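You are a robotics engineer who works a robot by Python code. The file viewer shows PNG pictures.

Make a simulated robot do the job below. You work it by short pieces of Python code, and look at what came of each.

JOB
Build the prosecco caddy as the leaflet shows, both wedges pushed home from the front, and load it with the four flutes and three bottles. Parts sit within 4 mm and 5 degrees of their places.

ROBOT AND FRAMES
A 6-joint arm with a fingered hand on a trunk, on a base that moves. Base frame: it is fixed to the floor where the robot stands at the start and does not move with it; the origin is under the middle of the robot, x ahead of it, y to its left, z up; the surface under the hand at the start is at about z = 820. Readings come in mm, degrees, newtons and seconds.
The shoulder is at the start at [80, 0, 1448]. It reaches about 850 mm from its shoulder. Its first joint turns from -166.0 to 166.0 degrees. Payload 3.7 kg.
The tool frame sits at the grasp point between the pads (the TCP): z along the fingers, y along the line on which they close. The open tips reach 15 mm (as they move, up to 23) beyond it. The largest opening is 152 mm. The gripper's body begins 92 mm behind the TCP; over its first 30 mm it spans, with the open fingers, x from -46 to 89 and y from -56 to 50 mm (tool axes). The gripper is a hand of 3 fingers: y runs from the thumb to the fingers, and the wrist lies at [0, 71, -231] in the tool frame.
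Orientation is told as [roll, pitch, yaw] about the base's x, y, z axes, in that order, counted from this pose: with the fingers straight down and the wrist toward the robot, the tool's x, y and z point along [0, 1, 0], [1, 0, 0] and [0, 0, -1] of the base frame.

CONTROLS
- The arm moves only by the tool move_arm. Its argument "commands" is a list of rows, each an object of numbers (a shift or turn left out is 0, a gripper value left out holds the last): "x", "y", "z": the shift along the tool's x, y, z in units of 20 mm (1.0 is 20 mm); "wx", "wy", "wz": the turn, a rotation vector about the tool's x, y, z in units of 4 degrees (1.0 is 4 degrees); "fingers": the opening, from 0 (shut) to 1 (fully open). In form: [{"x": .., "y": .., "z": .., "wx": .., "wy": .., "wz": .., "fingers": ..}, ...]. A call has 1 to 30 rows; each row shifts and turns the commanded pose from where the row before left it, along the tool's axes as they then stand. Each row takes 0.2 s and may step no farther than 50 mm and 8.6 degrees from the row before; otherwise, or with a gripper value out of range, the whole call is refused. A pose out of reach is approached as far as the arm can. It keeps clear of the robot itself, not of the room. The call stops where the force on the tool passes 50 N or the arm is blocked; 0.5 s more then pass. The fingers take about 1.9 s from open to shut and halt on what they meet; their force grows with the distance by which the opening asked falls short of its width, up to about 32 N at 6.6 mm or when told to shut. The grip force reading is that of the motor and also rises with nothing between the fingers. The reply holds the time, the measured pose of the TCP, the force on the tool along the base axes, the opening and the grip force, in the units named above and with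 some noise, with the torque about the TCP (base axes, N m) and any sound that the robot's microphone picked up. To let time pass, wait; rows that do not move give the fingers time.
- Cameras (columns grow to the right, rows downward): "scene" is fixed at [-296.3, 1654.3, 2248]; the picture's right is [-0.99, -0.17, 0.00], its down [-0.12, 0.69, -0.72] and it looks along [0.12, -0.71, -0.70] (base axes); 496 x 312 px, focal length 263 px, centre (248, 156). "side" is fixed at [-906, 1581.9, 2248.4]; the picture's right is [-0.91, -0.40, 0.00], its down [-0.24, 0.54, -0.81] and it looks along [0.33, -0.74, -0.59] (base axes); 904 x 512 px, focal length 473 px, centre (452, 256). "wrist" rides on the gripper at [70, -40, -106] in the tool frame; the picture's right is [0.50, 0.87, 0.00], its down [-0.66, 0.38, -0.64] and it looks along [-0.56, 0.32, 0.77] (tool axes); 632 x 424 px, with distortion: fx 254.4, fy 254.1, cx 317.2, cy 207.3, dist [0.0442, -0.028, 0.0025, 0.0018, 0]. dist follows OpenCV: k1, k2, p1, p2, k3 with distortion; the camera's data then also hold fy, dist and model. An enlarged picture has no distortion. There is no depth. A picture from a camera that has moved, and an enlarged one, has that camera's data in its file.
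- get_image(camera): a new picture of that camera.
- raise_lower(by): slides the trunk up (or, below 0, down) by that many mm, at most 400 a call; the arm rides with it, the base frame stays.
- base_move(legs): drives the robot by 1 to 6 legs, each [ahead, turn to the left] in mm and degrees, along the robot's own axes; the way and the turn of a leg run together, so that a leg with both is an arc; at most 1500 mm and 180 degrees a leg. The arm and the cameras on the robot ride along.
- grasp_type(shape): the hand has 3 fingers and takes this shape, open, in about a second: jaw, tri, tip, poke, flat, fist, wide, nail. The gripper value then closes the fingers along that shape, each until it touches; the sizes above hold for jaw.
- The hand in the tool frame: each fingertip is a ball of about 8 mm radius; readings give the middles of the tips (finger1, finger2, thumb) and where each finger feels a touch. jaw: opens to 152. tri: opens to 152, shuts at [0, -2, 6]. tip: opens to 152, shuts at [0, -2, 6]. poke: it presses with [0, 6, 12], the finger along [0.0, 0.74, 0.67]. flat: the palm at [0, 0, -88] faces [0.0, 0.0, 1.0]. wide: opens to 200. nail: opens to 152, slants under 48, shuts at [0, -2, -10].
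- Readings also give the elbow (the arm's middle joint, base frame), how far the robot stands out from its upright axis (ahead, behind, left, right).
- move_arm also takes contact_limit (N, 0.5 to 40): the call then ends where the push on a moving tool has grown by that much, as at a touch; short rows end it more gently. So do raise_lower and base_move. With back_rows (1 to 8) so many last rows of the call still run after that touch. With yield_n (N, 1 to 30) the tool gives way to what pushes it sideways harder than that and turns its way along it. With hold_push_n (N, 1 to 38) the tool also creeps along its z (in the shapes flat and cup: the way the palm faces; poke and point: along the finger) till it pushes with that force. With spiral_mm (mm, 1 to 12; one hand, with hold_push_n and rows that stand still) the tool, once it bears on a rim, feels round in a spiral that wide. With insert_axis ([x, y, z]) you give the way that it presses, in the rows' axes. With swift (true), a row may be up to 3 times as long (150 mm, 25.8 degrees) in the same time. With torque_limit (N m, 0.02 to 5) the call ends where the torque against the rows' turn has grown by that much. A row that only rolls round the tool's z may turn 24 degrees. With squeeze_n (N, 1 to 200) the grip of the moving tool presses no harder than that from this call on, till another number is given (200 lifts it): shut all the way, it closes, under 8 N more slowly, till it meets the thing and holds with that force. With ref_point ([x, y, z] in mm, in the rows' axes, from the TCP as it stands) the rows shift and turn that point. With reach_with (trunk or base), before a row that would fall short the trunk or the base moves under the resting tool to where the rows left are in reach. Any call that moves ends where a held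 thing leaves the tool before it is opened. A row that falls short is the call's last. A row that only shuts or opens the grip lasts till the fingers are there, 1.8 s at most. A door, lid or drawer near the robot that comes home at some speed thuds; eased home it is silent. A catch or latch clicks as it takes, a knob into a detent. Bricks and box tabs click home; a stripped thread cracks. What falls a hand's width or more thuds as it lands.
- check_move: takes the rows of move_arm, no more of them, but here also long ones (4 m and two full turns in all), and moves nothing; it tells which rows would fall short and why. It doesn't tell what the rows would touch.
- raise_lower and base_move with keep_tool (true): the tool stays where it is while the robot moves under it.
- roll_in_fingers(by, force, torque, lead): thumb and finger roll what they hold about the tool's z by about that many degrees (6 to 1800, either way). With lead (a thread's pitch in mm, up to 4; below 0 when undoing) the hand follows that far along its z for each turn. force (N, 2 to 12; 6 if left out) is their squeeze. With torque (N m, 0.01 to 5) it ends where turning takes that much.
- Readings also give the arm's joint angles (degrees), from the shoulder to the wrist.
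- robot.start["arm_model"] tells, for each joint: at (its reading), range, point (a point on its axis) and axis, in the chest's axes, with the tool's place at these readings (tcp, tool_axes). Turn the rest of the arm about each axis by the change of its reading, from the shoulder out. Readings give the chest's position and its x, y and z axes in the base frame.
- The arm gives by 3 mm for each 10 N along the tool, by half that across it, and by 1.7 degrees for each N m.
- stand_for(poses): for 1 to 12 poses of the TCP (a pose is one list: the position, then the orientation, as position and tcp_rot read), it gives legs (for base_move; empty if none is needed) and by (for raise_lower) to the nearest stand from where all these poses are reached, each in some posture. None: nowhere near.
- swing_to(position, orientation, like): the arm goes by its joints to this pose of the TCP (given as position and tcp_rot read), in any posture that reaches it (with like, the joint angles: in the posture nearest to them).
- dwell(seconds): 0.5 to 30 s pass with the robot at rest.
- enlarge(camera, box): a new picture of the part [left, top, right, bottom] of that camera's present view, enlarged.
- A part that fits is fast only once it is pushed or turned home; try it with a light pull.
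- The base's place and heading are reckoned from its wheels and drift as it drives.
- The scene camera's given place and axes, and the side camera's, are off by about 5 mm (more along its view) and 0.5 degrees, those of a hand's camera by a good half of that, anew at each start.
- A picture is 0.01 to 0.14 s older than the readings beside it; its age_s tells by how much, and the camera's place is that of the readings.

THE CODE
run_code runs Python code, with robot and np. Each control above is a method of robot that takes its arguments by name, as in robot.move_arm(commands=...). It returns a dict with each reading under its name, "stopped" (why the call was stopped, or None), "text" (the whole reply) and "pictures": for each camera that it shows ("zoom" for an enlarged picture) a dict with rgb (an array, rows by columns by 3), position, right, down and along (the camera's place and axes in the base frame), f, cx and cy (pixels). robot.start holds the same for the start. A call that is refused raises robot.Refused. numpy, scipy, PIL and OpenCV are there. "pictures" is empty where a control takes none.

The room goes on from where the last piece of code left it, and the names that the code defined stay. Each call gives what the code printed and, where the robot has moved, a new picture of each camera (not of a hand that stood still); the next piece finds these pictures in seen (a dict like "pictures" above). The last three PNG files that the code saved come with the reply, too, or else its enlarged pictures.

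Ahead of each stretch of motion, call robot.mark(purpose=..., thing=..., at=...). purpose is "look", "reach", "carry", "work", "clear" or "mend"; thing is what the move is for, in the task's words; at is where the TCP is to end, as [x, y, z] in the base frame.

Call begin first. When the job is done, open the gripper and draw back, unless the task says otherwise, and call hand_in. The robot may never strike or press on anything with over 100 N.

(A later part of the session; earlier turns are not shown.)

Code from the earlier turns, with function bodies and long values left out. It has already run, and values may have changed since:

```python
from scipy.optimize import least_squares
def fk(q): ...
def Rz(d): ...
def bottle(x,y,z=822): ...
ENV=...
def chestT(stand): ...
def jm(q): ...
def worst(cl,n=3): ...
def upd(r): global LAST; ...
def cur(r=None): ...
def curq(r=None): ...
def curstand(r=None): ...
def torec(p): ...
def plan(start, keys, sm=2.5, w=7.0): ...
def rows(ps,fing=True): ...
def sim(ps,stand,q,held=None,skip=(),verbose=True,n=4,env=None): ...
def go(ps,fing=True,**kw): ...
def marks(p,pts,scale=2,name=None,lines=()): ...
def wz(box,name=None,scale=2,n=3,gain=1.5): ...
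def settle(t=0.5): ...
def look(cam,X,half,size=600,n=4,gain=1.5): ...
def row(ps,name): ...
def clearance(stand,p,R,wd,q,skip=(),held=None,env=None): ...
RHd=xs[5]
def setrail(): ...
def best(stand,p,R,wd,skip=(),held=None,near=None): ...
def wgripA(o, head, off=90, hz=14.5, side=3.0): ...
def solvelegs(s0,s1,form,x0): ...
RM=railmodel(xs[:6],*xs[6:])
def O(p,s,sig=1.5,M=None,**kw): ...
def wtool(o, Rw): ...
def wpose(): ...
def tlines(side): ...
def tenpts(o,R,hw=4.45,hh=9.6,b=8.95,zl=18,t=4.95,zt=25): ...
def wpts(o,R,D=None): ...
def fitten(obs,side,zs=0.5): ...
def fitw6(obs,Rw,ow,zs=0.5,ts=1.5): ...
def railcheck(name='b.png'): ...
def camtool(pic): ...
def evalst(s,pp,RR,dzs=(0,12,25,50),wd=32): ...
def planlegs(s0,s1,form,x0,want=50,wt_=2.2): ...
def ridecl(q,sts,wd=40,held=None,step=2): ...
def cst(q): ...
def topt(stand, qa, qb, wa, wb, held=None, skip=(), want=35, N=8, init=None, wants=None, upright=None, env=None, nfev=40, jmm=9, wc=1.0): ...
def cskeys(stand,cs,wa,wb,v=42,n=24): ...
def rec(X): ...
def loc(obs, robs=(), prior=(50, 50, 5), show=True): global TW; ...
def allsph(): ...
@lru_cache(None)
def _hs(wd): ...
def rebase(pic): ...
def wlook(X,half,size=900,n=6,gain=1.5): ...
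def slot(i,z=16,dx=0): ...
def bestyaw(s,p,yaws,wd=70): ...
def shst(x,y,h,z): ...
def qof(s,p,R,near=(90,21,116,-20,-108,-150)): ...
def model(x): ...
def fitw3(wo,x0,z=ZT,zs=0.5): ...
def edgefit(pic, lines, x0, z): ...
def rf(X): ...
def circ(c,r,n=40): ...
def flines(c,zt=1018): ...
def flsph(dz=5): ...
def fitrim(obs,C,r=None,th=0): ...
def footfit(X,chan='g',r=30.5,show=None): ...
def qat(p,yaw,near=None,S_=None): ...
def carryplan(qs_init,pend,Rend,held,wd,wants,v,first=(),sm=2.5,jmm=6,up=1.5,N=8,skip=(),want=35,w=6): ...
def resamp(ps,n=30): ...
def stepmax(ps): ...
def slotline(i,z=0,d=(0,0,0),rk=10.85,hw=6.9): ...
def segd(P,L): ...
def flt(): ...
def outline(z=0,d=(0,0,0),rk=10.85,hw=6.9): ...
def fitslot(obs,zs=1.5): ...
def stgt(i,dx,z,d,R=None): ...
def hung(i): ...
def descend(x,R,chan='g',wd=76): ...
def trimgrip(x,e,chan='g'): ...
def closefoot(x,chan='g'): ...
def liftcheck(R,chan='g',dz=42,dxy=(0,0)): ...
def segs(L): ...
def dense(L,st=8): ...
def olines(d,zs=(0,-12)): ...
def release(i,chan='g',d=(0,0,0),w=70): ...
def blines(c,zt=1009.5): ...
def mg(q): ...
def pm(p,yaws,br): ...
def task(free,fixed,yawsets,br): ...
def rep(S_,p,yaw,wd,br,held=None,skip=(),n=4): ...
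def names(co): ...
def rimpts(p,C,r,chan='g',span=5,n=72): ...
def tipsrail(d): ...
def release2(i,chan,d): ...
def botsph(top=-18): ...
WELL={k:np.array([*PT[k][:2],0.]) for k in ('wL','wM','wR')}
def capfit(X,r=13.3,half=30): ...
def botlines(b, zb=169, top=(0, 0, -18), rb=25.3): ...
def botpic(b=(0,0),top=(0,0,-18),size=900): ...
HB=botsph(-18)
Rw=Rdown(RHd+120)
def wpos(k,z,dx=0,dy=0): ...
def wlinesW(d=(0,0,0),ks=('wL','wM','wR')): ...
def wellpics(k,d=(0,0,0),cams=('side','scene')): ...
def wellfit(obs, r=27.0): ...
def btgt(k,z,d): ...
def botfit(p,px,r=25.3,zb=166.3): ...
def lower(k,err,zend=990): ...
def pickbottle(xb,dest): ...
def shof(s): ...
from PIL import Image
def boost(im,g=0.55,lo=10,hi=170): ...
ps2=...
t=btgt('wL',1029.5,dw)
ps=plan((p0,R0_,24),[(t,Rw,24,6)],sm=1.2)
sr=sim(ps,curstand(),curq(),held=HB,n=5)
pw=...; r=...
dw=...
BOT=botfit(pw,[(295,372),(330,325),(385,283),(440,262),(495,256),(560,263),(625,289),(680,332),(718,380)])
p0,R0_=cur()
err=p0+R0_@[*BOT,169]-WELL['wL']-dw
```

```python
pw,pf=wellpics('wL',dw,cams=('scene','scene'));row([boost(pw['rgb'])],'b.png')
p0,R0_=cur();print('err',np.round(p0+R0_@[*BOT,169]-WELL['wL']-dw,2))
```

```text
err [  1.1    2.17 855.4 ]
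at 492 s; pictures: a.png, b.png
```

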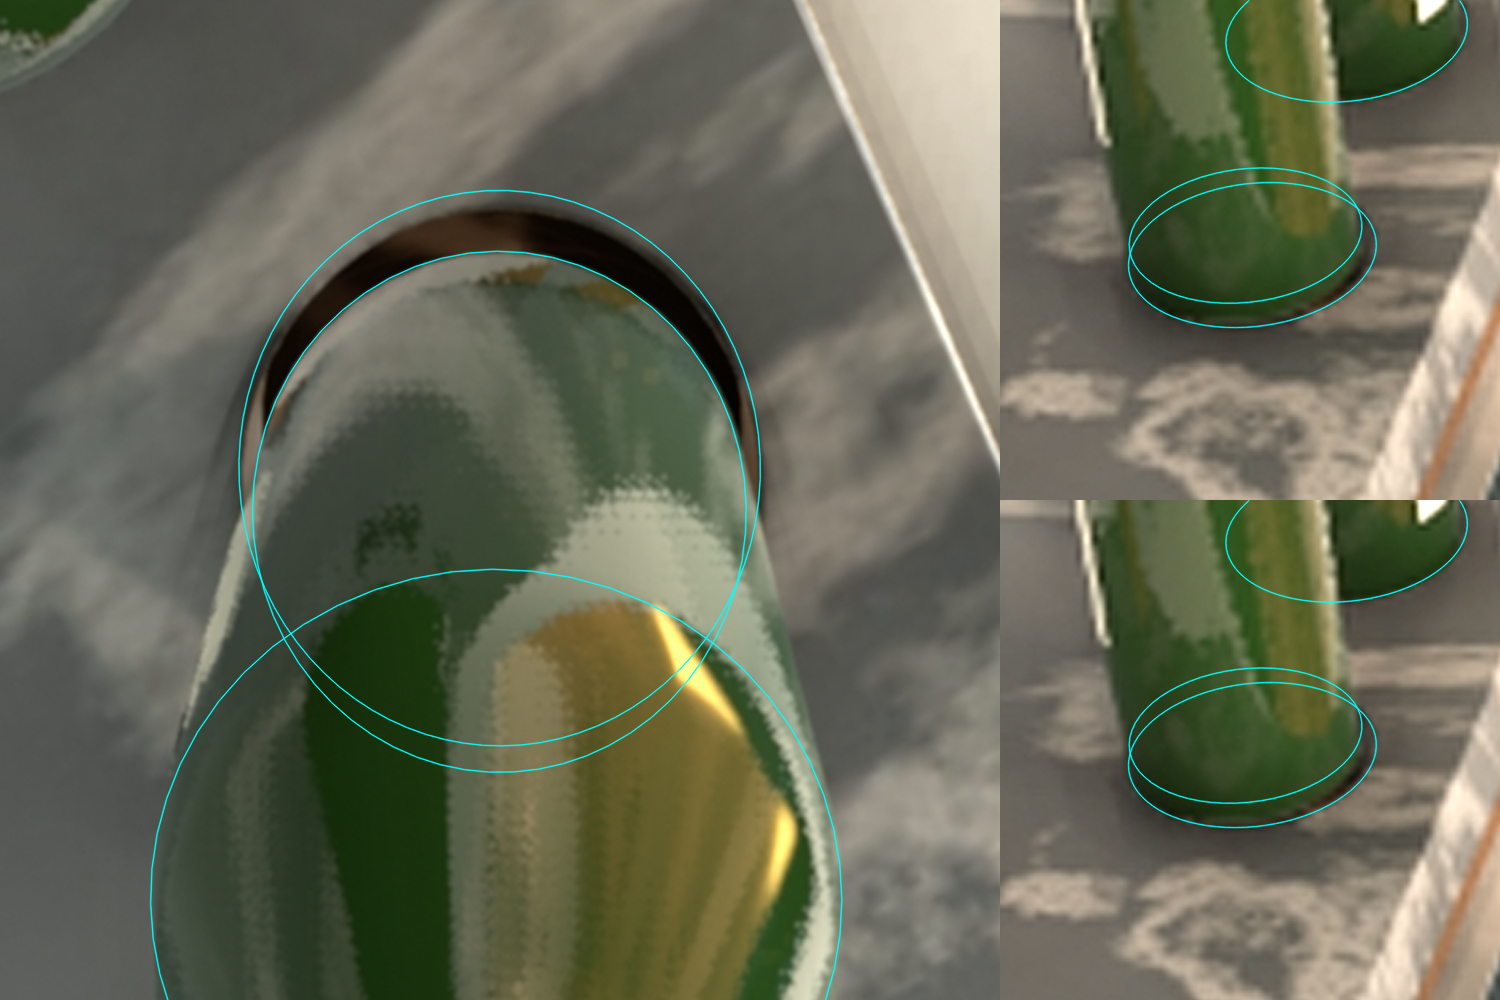

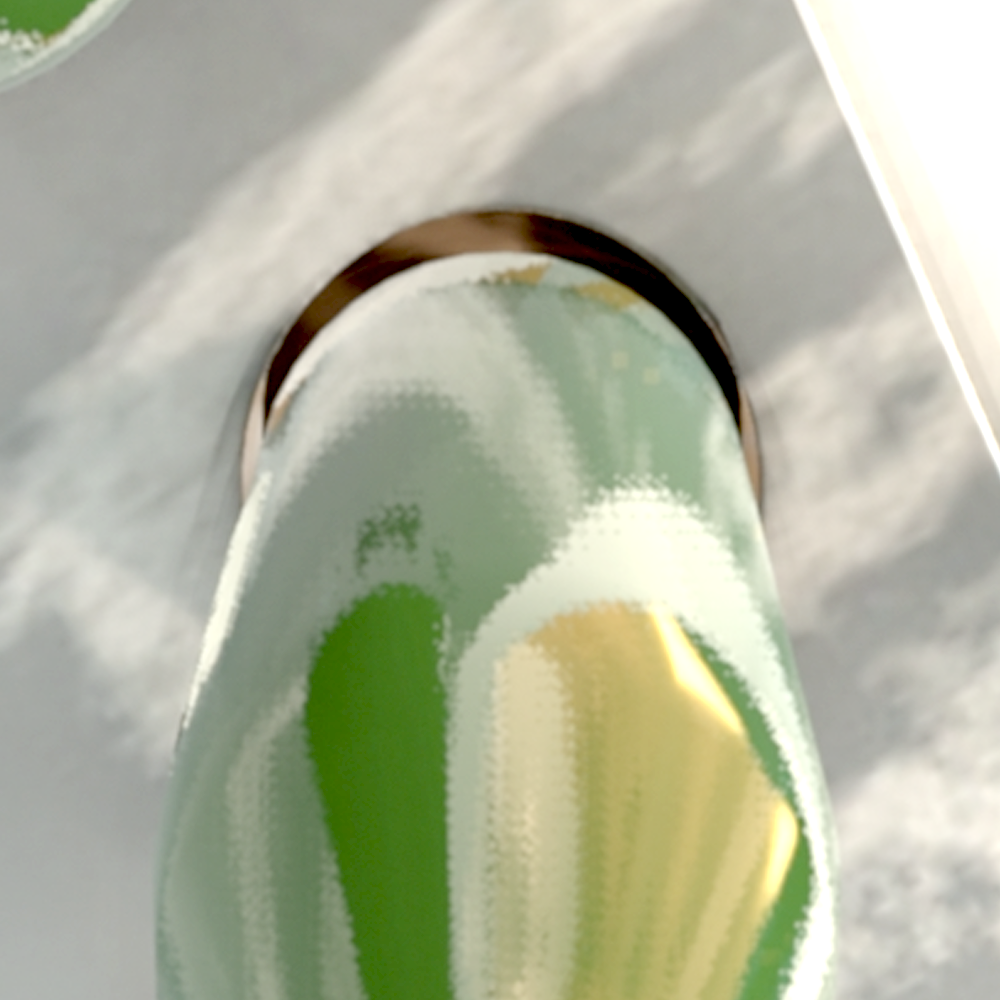

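```python
dw=wellfit([(pw,'wL',[(244,470),(252,405),(277,345),(315,293),(370,248),(432,218),(497,206),(568,215),(640,245),(700,298),(740,365),(761,440)])])
px=[(290,372),(327,322),(383,279),(440,258),(497,252),(562,259),(627,286),(682,330),(720,380)]
p0,R0_=cur()
for zb in (166.3,169,171):
    b=botfit(pw,px,zb=zb);print('  err',np.round(p0+R0_@[*b,169]-WELL['wL']-dw,2))
xc,imc=capfit(p0+R0_@[0,0,-18.0],half=24);row([imc],'a.png')
```

```text
well offset [-0.45  0.02] [ 0.1  0.2  0.1 -0.  -0.2 -0.1 -0.  -0.1  0.1  0.2  0.  -0. ]
bottom in tool [  0.29  -2.36 166.29] [ 0.1  0.2  0.1 -0.1 -0.3 -0.2 -0.1  0.1  0.3]
  err [  0.62   0.72 855.4 ]
bottom in tool [ -0.12  -2.13 169.  ] [ 0.2  0.2  0.1 -0.1 -0.3 -0.2 -0.1  0.1  0.4]
  err [  0.83   1.15 855.4 ]
bottom in tool [ -0.43  -1.96 171.  ] [ 0.3  0.3  0.1 -0.1 -0.4 -0.3 -0.1  0.2  0.5]
  err [  1.     1.46 855.4 ]
cap [ 502.1 -177.6 1042.4] n 38 e 0.07 in tool [ -0.   -2.4 -18. ]
at 492 s; pictures: a.png
```

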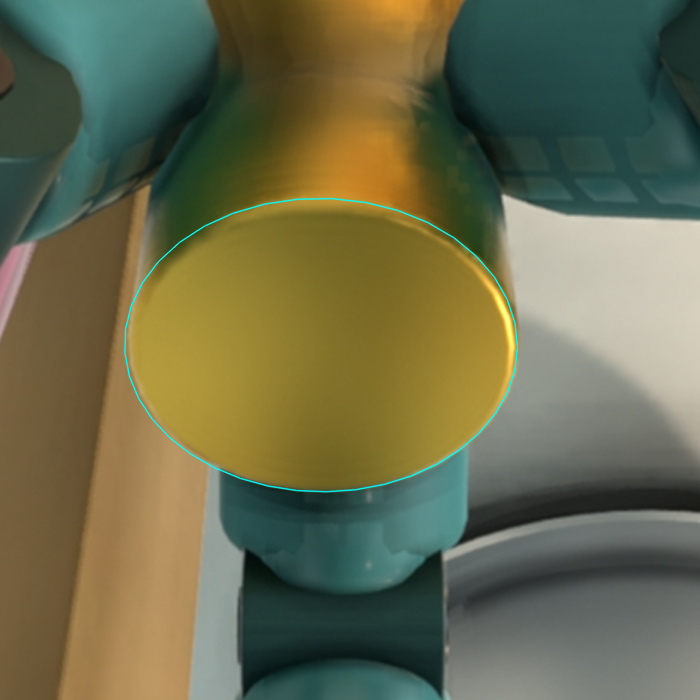

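```python
p0,R0_=cur();a=p0-[1.0,1.5,0]
ps=plan((p0,R0_,24),[(a-[0,0,0.3],R0_,24,1.0),(a-[0,0,6],R0_,24,3),(np.array([a[0],a[1],991]),R0_,24,5)],sm=0.6)
rr=go(ps,fing=False,contact_limit=3.0);r=settle();print(r['mean force'],r.get('touch'))
```

```text
stop: stopped in row 10: the force on the tool changed by as much as was asked; the commanded pose now lies on the row's line, as far along as the tool got | p [ 498.3 -176.5  999. ] rot [ -0.2  -0.1 123.2] w 31.1 g 19.8 F [0.5, 0.2, -3.5] T [0.0, -0.01, -0.01] q [ -80.   -6.  126.  -30.  -92. -137.] stand [ 214.4  -18.1  -85.3 1472.4]
  err [-1.5  0.6  8. ] [ 0. -0. -0.]
stop: None | p [ 498.1 -176.3  999. ] rot [ -0.2  -0.1 123.2] w 30.9 g 20.0 F [-0.9, 0.1, -3.5] T [0.0, -0.02, -0.01] q [ -80.   -6.  126.  -30.  -92. -137.] stand [ 214.4  -18.   -85.3 1471.9]
[-0.13, 0.0, -3.1] [[10.7, 5.3, 3.6], [-10.7, 6.3, 3.7], [0.0, -15.0, 5.2]]
at 495 s; pictures: scene, wrist, side
```

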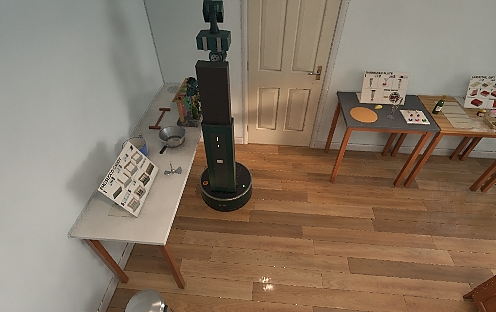

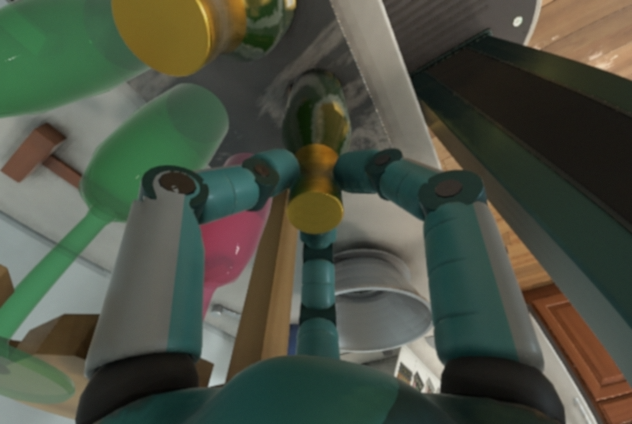

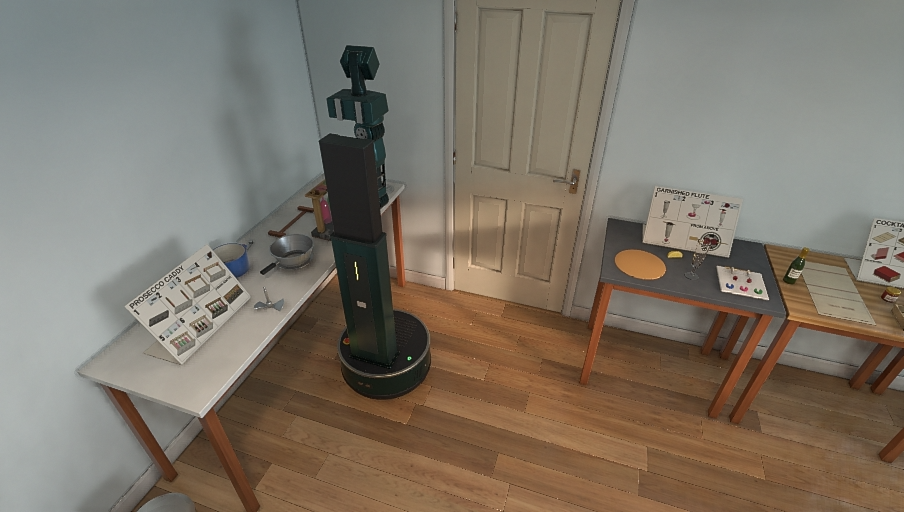

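```python
r=upd(robot.move_arm(commands=[{'z':0.09},{},{}]));r=settle();print(r['mean force'],r.get('touch'))
```

```text
stop: None | p [ 498.2 -176.1  998.8] rot [ -0.2   0.  123.2] w 31.2 g 20.2 F [0.2, 0.3, 0.3] T [0.01, 0.01, -0.02] q [ -80.   -6.  126.  -30.  -92. -137.] stand [ 214.1  -17.6  -85.3 1471.9]
[0.22, 0.85, -0.55] [[11.5, 5.8, 4.4], [-11.5, 5.9, 3.7], [-0.3, -14.6, 3.7]]
at 497 s; pictures: scene, wrist, side
```

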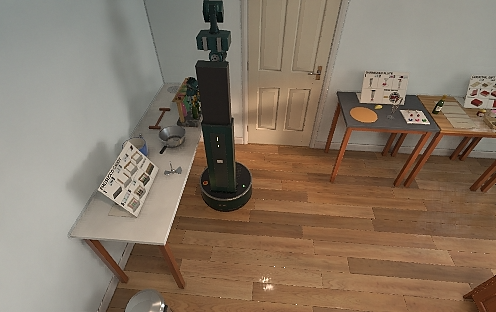

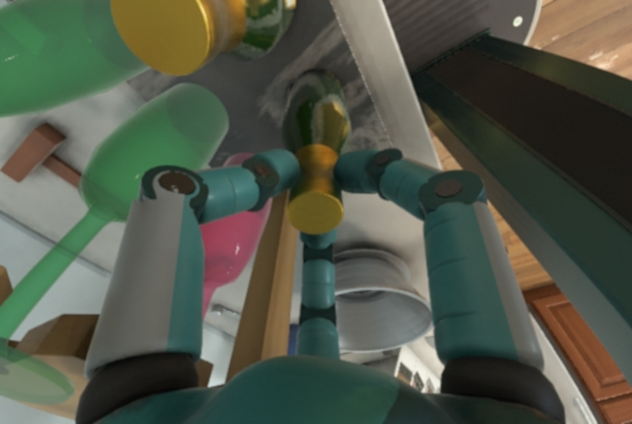

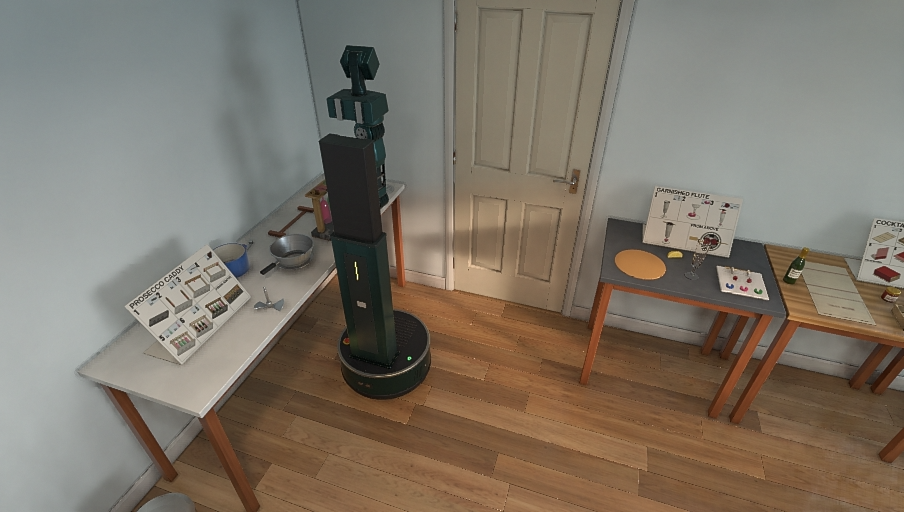

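```python
ENV['inL']=bottle(*WELL['wL'][:2],828.5)
S=curstand();q0=curq();p0,R0_=cur();c_,Rc_=chestT(S)
def pose(q):
    p,R,_=fk(q);return Rc_@p+c_,Rc_@R
a=p0+Rz(RHd)@[-2,0,44];qa=best(S,a,R0_,45,(),None,q0)[0]
def res(q):
    p,R=pose(q);cl=clearance(S,p,R,110,q)
    return np.array([max(0,(45 if k[0]=='column' else 85)-v) for k,v in cl.items()]+[4*max(0,7-jm(q))]+list(0.25*(q-qa))+list(0.06*(p-a)))
for init in (qa+[10,-3,8,0,0,0],qa+[25,0,5,0,0,0],qa+[0,5,10,0,0,0]):
    s=least_squares(res,init);p,R=pose(s.x);print(round(s.cost),np.round(s.x),np.round(p),np.round(R[:,2],2),worst(clearance(S,p,R,110,s.x),4))
```

```text
103 [ -60.    6.  141.  -47. -109. -163.] [ 424. -318. 1125.] [-0.14 -0.21 -0.97] [(('column', 'arm'), 69), (('inM', 'fing'), 84), (('rail', 'fing'), 84), (('hung3', 'fing'), 96)]
49 [ -71.  -14.  140.  -33. -109. -155.] [ 363. -203. 1028.] [-0.3   0.   -0.95] [(('column', 'arm'), 69), (('inM', 'fing'), 84), (('inL', 'fing'), 85), (('inL', 'hand'), 107)]
75 [ -82.   15.  140.  -52. -109. -145.] [ 560. -232. 1179.] [ 0.26 -0.23 -0.94] [(('column', 'arm'), 69), (('rail', 'fing'), 84), (('hung2', 'fing'), 84), (('hung1', 'fing'), 85)]
at 497 s; pictures: none, as the robot has not moved
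```

```python
def res2(q):
    p,R=pose(q);return np.r_[res(q),0.3*(p[2]-1060)]
s=least_squares(res2,[-71,-12,141,-33,-109,-155.]);pe,Re=pose(s.x);print(np.round(s.x),np.round(pe),np.round(Re[:,2],2))
a2=a+Rz(RHd)@[-22,-3,9]
ps=plan((p0,R0_,45),[(a,R0_,45,11),(a2,R0_,47,14),(pe,Re,110,24)],sm=2.0);sr=sim(ps,S,q0,n=8)
for i,(p,R,w) in enumerate(ps):
    cl=clearance(S,p,R,w,sr['qs'][i]);print(i,np.round(p-p0),round(w),[round(cl[k],1) for k in (('inL','fing'),('inM','fing'),('rail','fing'))],np.round(sr['qs'][i]))
print(robot.check_move(commands=rows(ps,True))['text'][:200])
```

```text
[ -72.  -13.  141.  -36. -109. -158.] [ 365. -211. 1038.] [-0.31 -0.05 -0.95]
  rows 13 max step 3 jm 6 min|q5| 92 q0 [ -80.   -7.  127.  -30.  -92. -137.] q1 [ -72.  -13.  141.  -36. -109. -158.]
   [('inL/fing', 5, 3), ('rail/fing', 14, 3), ('rail/hand', 20, 0), ('inM/fing', 25, 0), ('hung2/fing', 25, 4), ('hung1/hand', 29, 0), ('hung1/fing', 33, 4), ('wedgeL/fing', 33, 4)]
0 [0. 0. 0.] 45 [np.float64(5.0), np.float64(24.6), np.float64(18.2)] [ -80.   -7.  127.  -30.  -92. -137.]
1 [-0. -0.  2.] 45 [np.float64(5.0), np.float64(25.3), np.float64(17.7)] [ -80.   -7.  127.  -30.  -93. -137.]
2 [-0. -0. 10.] 45 [np.float64(4.8), np.float64(27.6), np.float64(17.1)] [ -80.   -6.  128.  -30.  -94. -138.]
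3 [-1. -0. 20.] 45 [np.float64(4.6), np.float64(30.3), np.float64(13.9)] [ -80.   -5.  130.  -30.  -96. -139.]
4 [-1. -0. 31.] 45 [np.float64(6.5), np.float64(35.5), np.float64(14.0)] [ -80.   -4.  132.  -31.  -99. -141.]
5 [-4. -0. 41.] 45 [np.float64(12.5), np.float64(39.2), np.float64(16.5)] [ -80.   -4.  134.  -31. -101. -142.]
6 [-12.  -2.  48.] 46 [np.float64(18.8), np.float64(41.1), np.float64(26.0)] [ -80.   -4.  136.  -31. -102. -143.]
7 [-26.  -5.  51.] 50 [np.float64(23.2), np.float64(40.8), np.float64(39.5)] [ -79.   -6.  138.  -31. -103. -145.]
8 [-46. -11.  50.] 60 [np.float64(28.9), np.float64(39.8), np.float64(55.7)] [ -78.   -7.  140.  -31. -105. -148.]
9 [-68. -17.  47.] 72 [np.float64(39.8), np.float64(43.7), np.float64(73.2)] [ -76.   -8.  140.  -32. -107. -150.]
10 [-90. -23.  45.] 85 [np.float64(53.9), np.float64(54.8), np.float64(92.5)] [ -75.  -10.  141.  -34. -108. -153.]
11 [-112.  -29.   42.] 98 [np.float64(69.0), np.float64(68.4), np.float64(111.2)] [ -74.  -11.  141.  -35. -109. -156.]
12 [-128.  -33.   40.] 107 [np.float64(80.1), np.float64(80.7), np.float64(125.4)] [ -73.  -12.  141.  -36. -109. -158.]
13 [-133.  -35.   39.] 110 [np.float64(83.7), np.float64(84.6), np.float64(129.7)] [ -72.  -13.  141.  -36. -109. -158.]
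every row is in reach
fingertips at the last pose, as now bent (base frame): [[367.0, -205.0, 1038.0], [394.0, -191.0, 1030.0], [393.0, -224.0, 1030.0]]
at 497 s; pictures: scene, wrist, side
```

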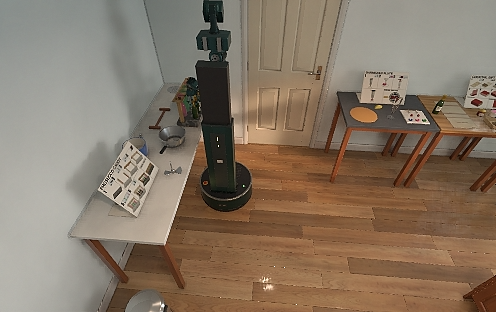

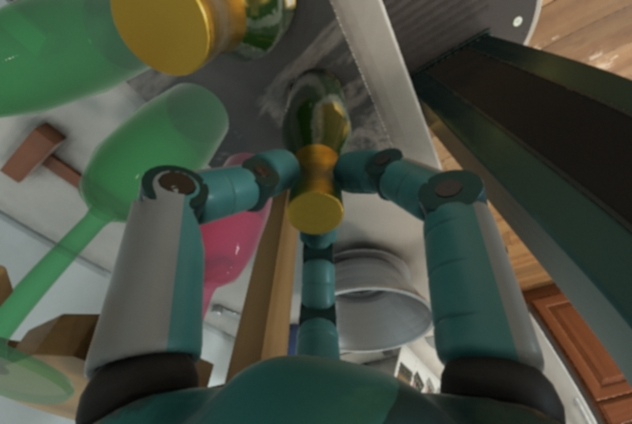

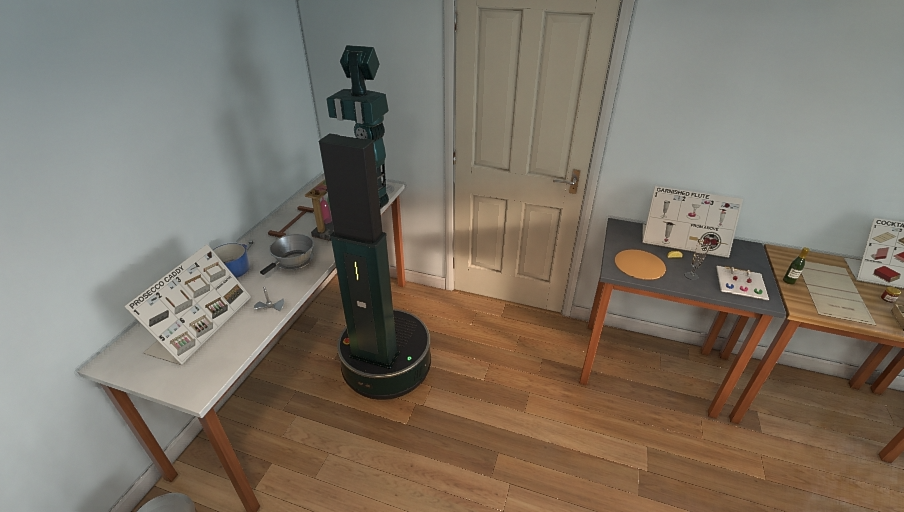

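```python
robot.mark(purpose='clear',thing='bottle',at=torec(pe))
r=upd(robot.move_arm(commands=[{'fingers':38/152},{'fingers':48/152},{}]));r=settle();print(r['mean force'],r.get('touch'))
xc,imc=capfit(WELL['wL']+[0,0,1015.7],half=24);print(np.round(xc-WELL['wL'],1))
pc,Rc=cur();e=Rc.T@(xc-pc)
if not r.get('touch') and np.hypot(e[0],e[1])<5:
    ps=[(p,R,max(w,48)) for p,R,w in ps];r=go(ps);r=settle();print(r['mean force'],r.get('touch'))
pS=look('scene',np.array([560,-255,960.]),240,1000);pD=look('side',np.array([560,-255,960.]),240,1000);row([pS,pD],'a.png')
pw=rebase(wz([0,0,632,424],None,1,4));row([marks(pw,{},3,None,[])],'b.png')
```

```text
stop: None | p [ 498.5 -177.3  996.9] rot [ -0.2   0.  123.2] w 48.9 g 0.0 F [-1.1, -0.2, -0.3] T [0.0, 0.03, 0.0] q [ -80.   -7.  126.  -30.  -92. -137.] stand [ 214.   -17.7  -85.3 1471.9]
[0.17, 0.14, 0.08] None
cap [ 501.1 -178.2 1015.7] n 32 e 0.08 in tool [ -1.8  -2.2 -18.8]
[  -0.9   -0.2 1015.7]
stop: None | p [ 365.1 -212.2 1036.2] rot [ 16.8  -7.  120. ] w 104.0 g 0.0 F [0.1, -0.2, -0.2] T [-0.01, -0.01, 0.02] q [ -71.  -13.  140.  -35. -109. -158.] stand [ 214.   -17.7  -85.3 1471.9]
  err [-0.  -1.3 -1.8] [ 0.2 -0.4 -0. ]
stop: None | p [ 365.4 -212.1 1036.2] rot [ 16.8  -7.  120. ] w 105.2 g 0.0 F [-0.2, 0.1, 0.7] T [-0.02, 0.0, 0.02] q [ -71.  -13.  140.  -35. -109. -158.] stand [ 214.   -17.7  -85.3 1471.9]
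[-0.05, 0.14, 0.25] None
at 503 s; pictures: scene, wrist, side, a.png, b.png
```

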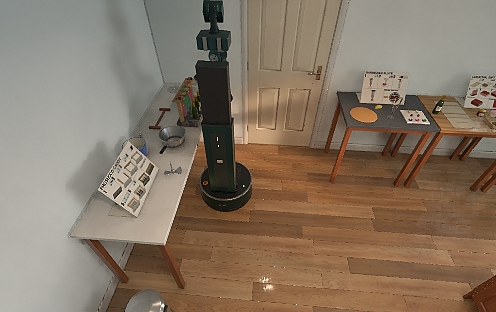

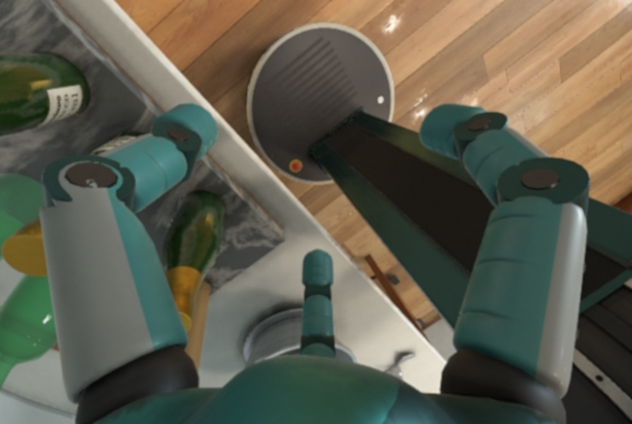

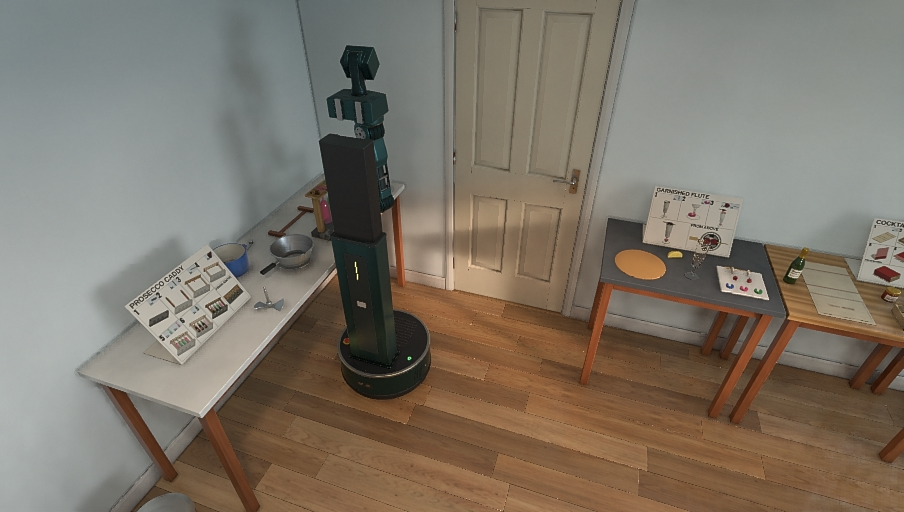

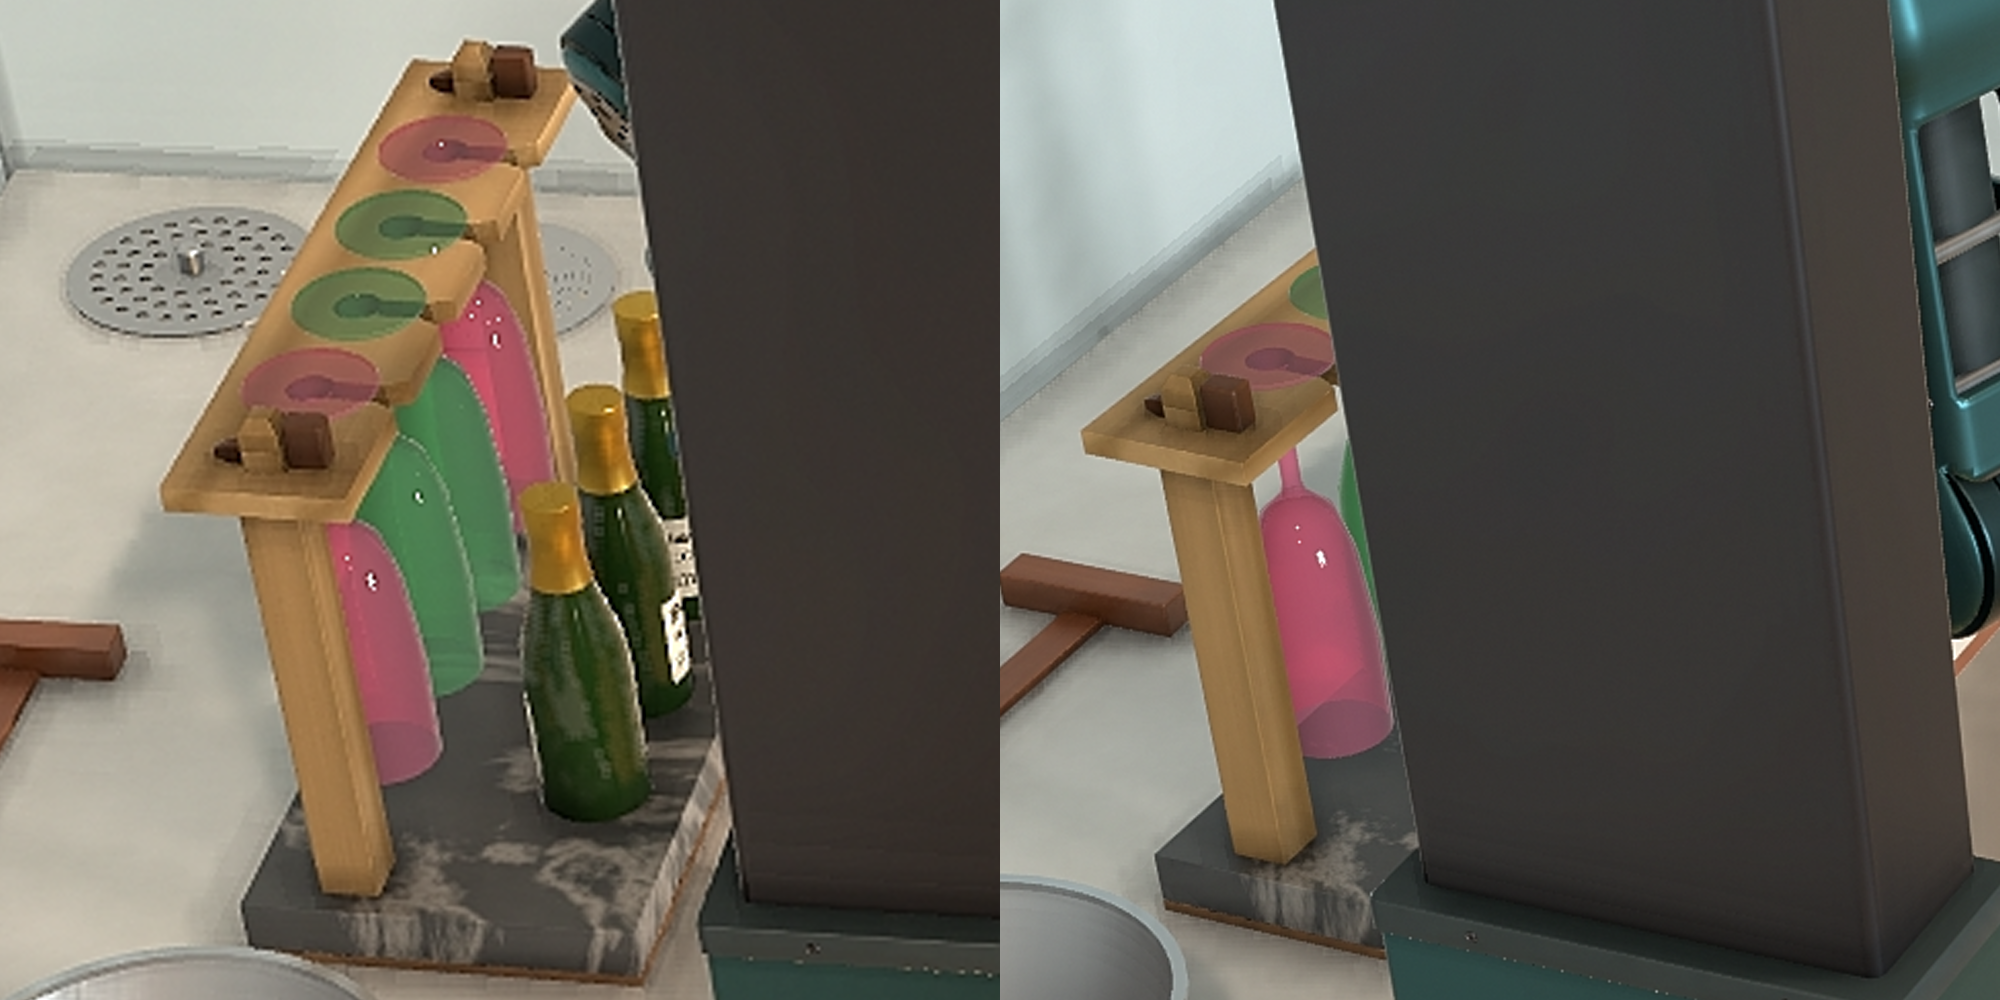

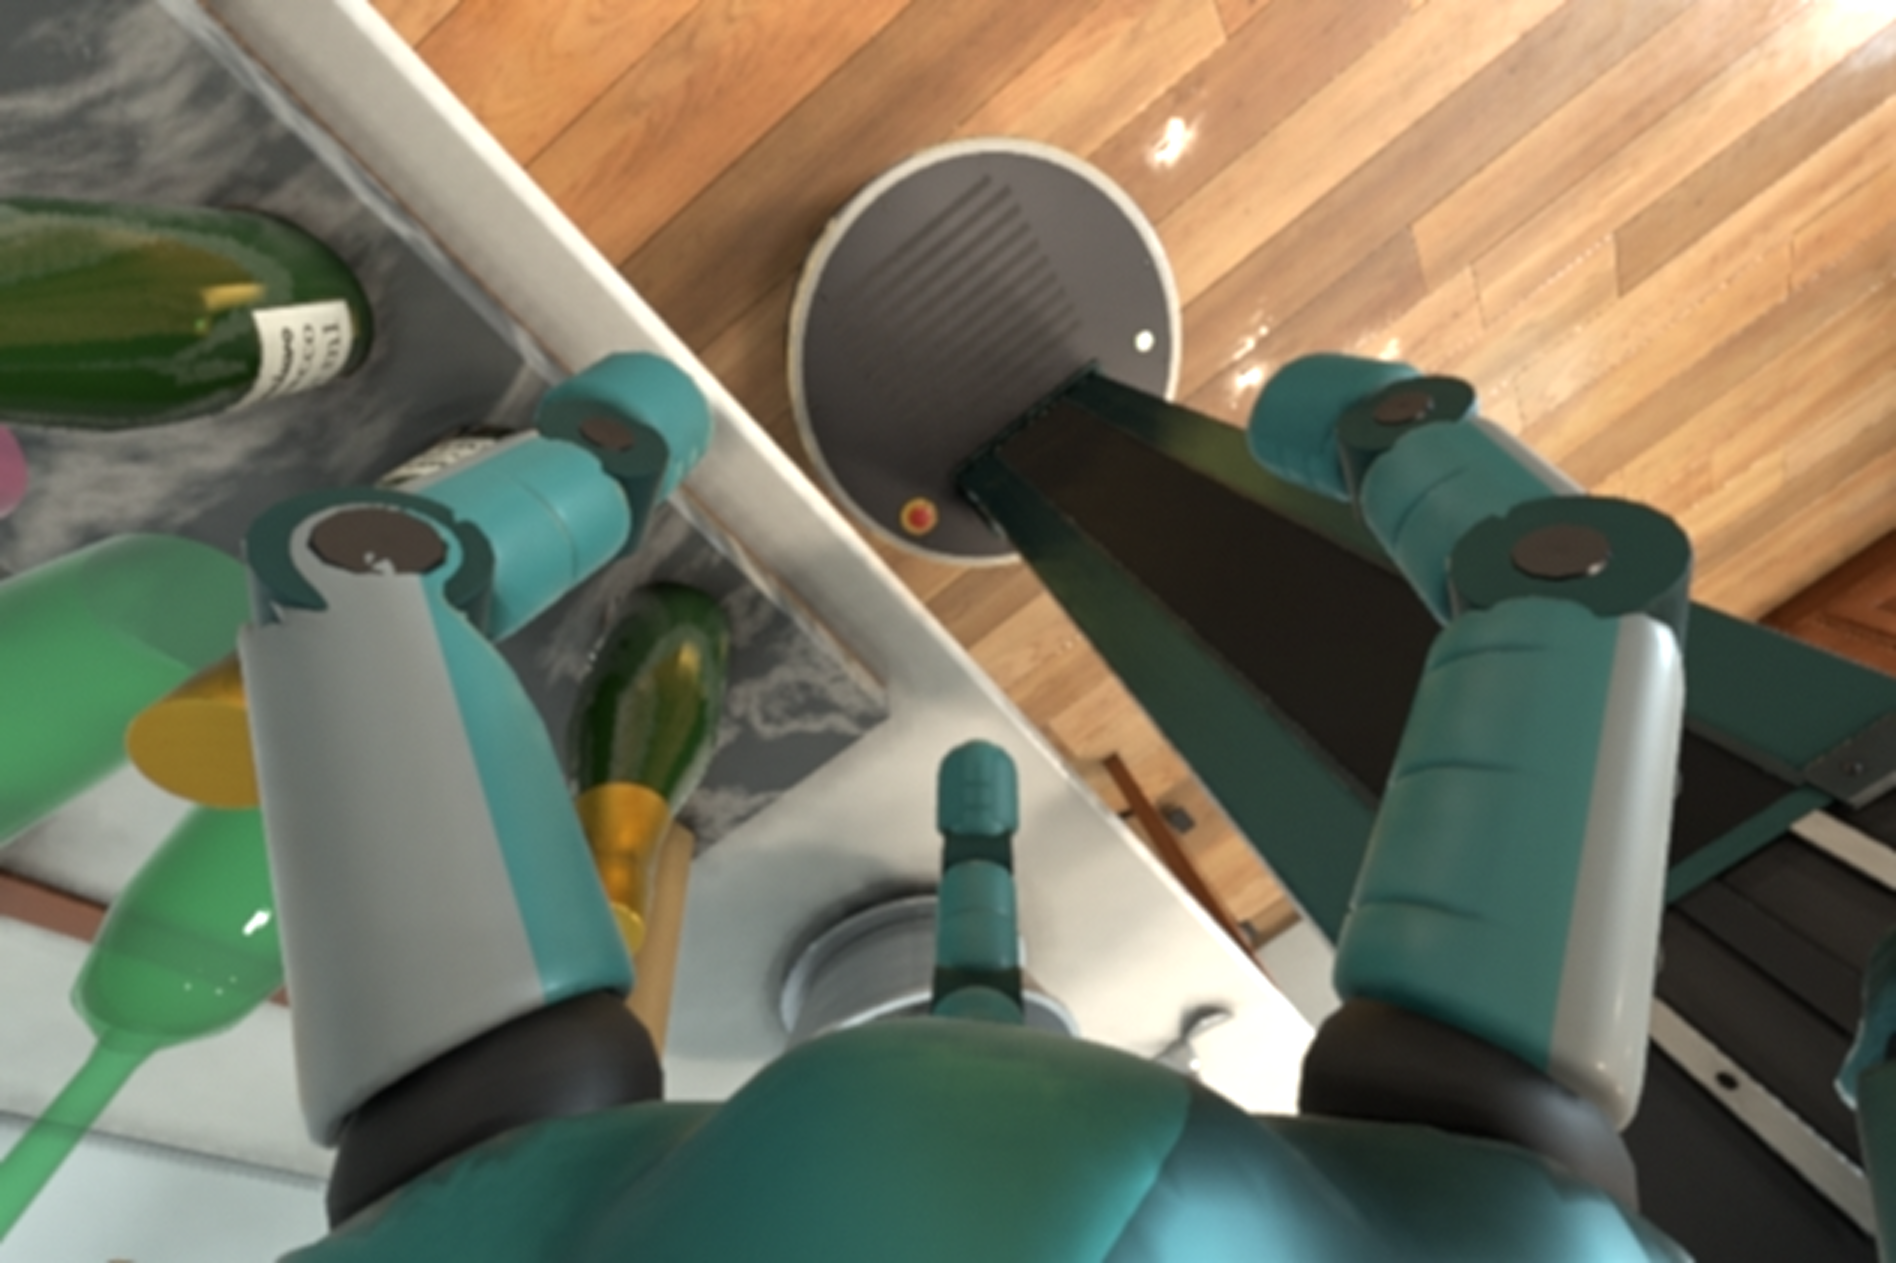

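```python
z=robot.enlarge(camera='side',box=[120,240,255,368])['pictures']['zoom']['rgb']
im=Image.fromarray(z);s=1500/im.size[0];im=im.resize((1500,int(im.size[1]*s)),Image.LANCZOS).rotate(-33,Image.BICUBIC);im.save('a.png')
wl=look('scene',np.array([585,-92,1090.]),45,640,6);wr=look('scene',np.array([604,-427,1090.]),45,640,6);ws=look('side',np.array([585,-92,1090.]),45,640,6)
row([wl,wr,ws],'b.png')
pS=look('scene',np.array([560,-255,960.]),240,1100)
L_=[circ([*WELL[k][:2],1015.7],13.3) for k in ('wL','wM','wR')]+outline(1078.76) if False else [circ([*WELL[k][:2],1015.7],13.3) for k in ('wL','wM','wR')]
row([marks(pS,{k:RM[k] for k in ('tFL','tFR','tBL','tBR','k1','k2','k3','k4')},1,None,L_)],'c.png')
```

```text
at 503 s; pictures: a.png, b.png, c.png
```

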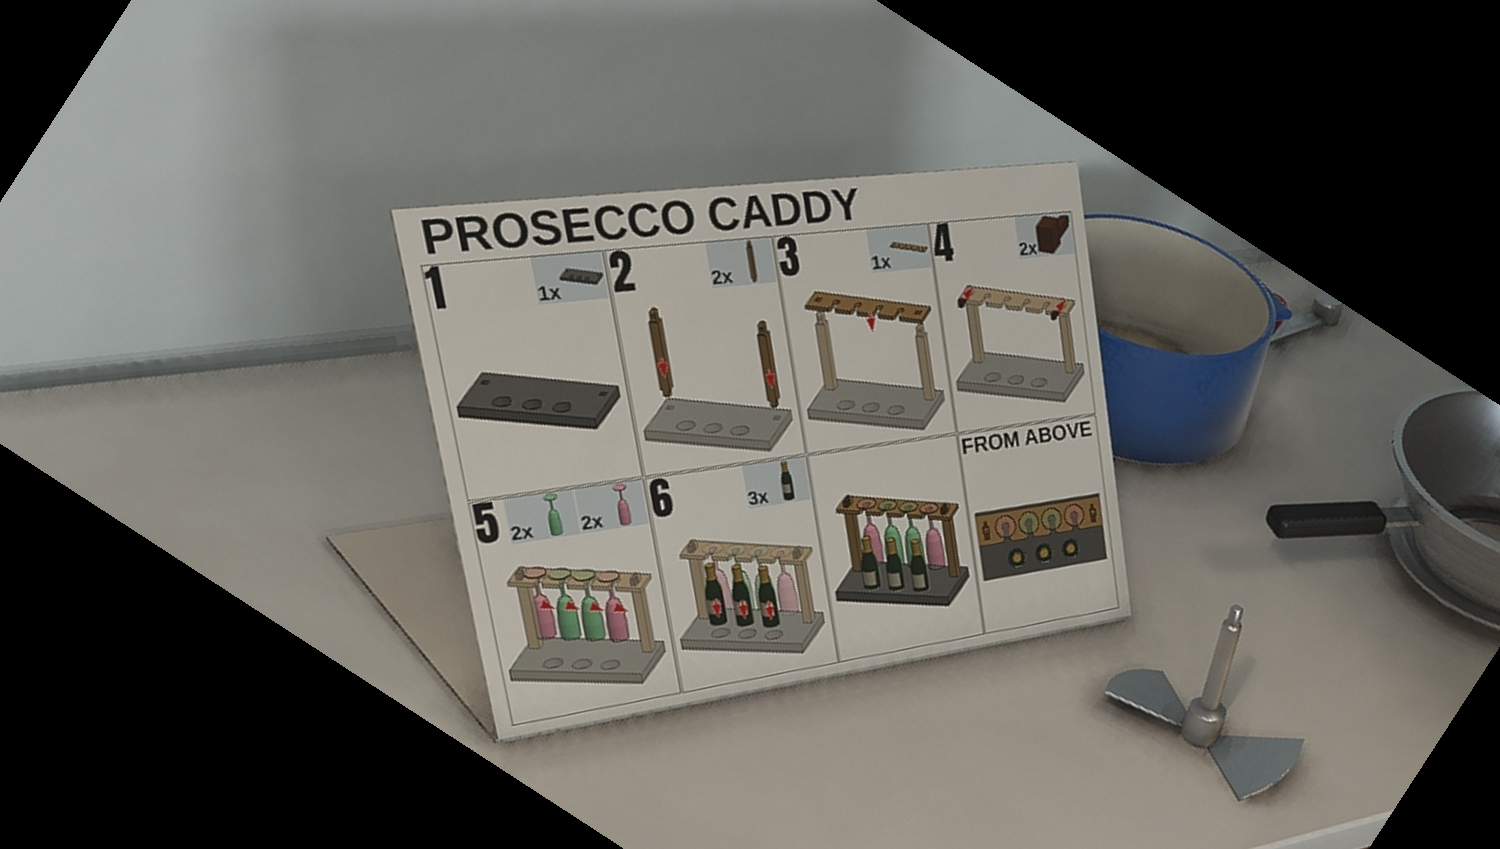

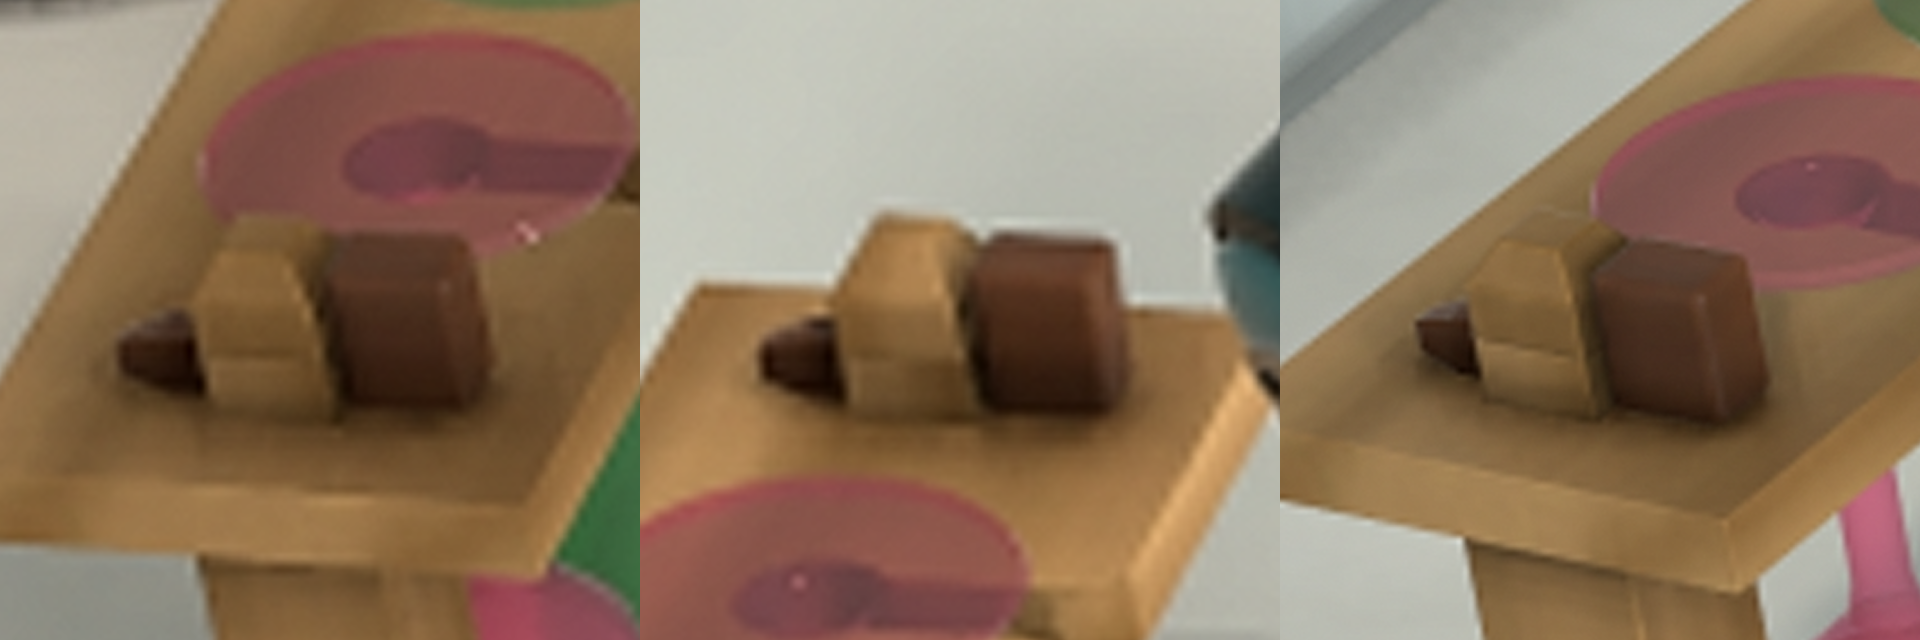

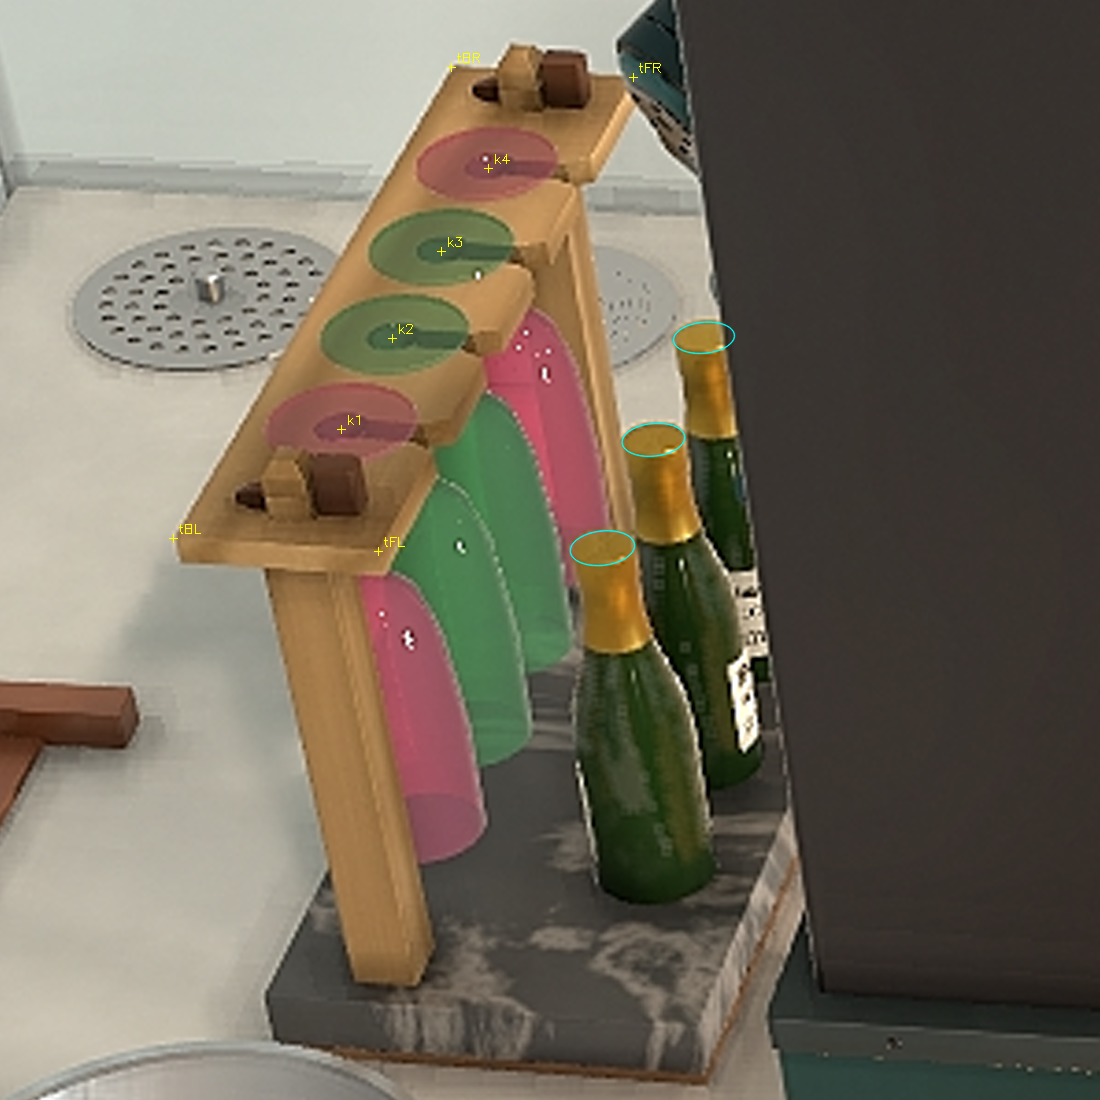

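Request:
hand_in()

```text
Handed in.
```

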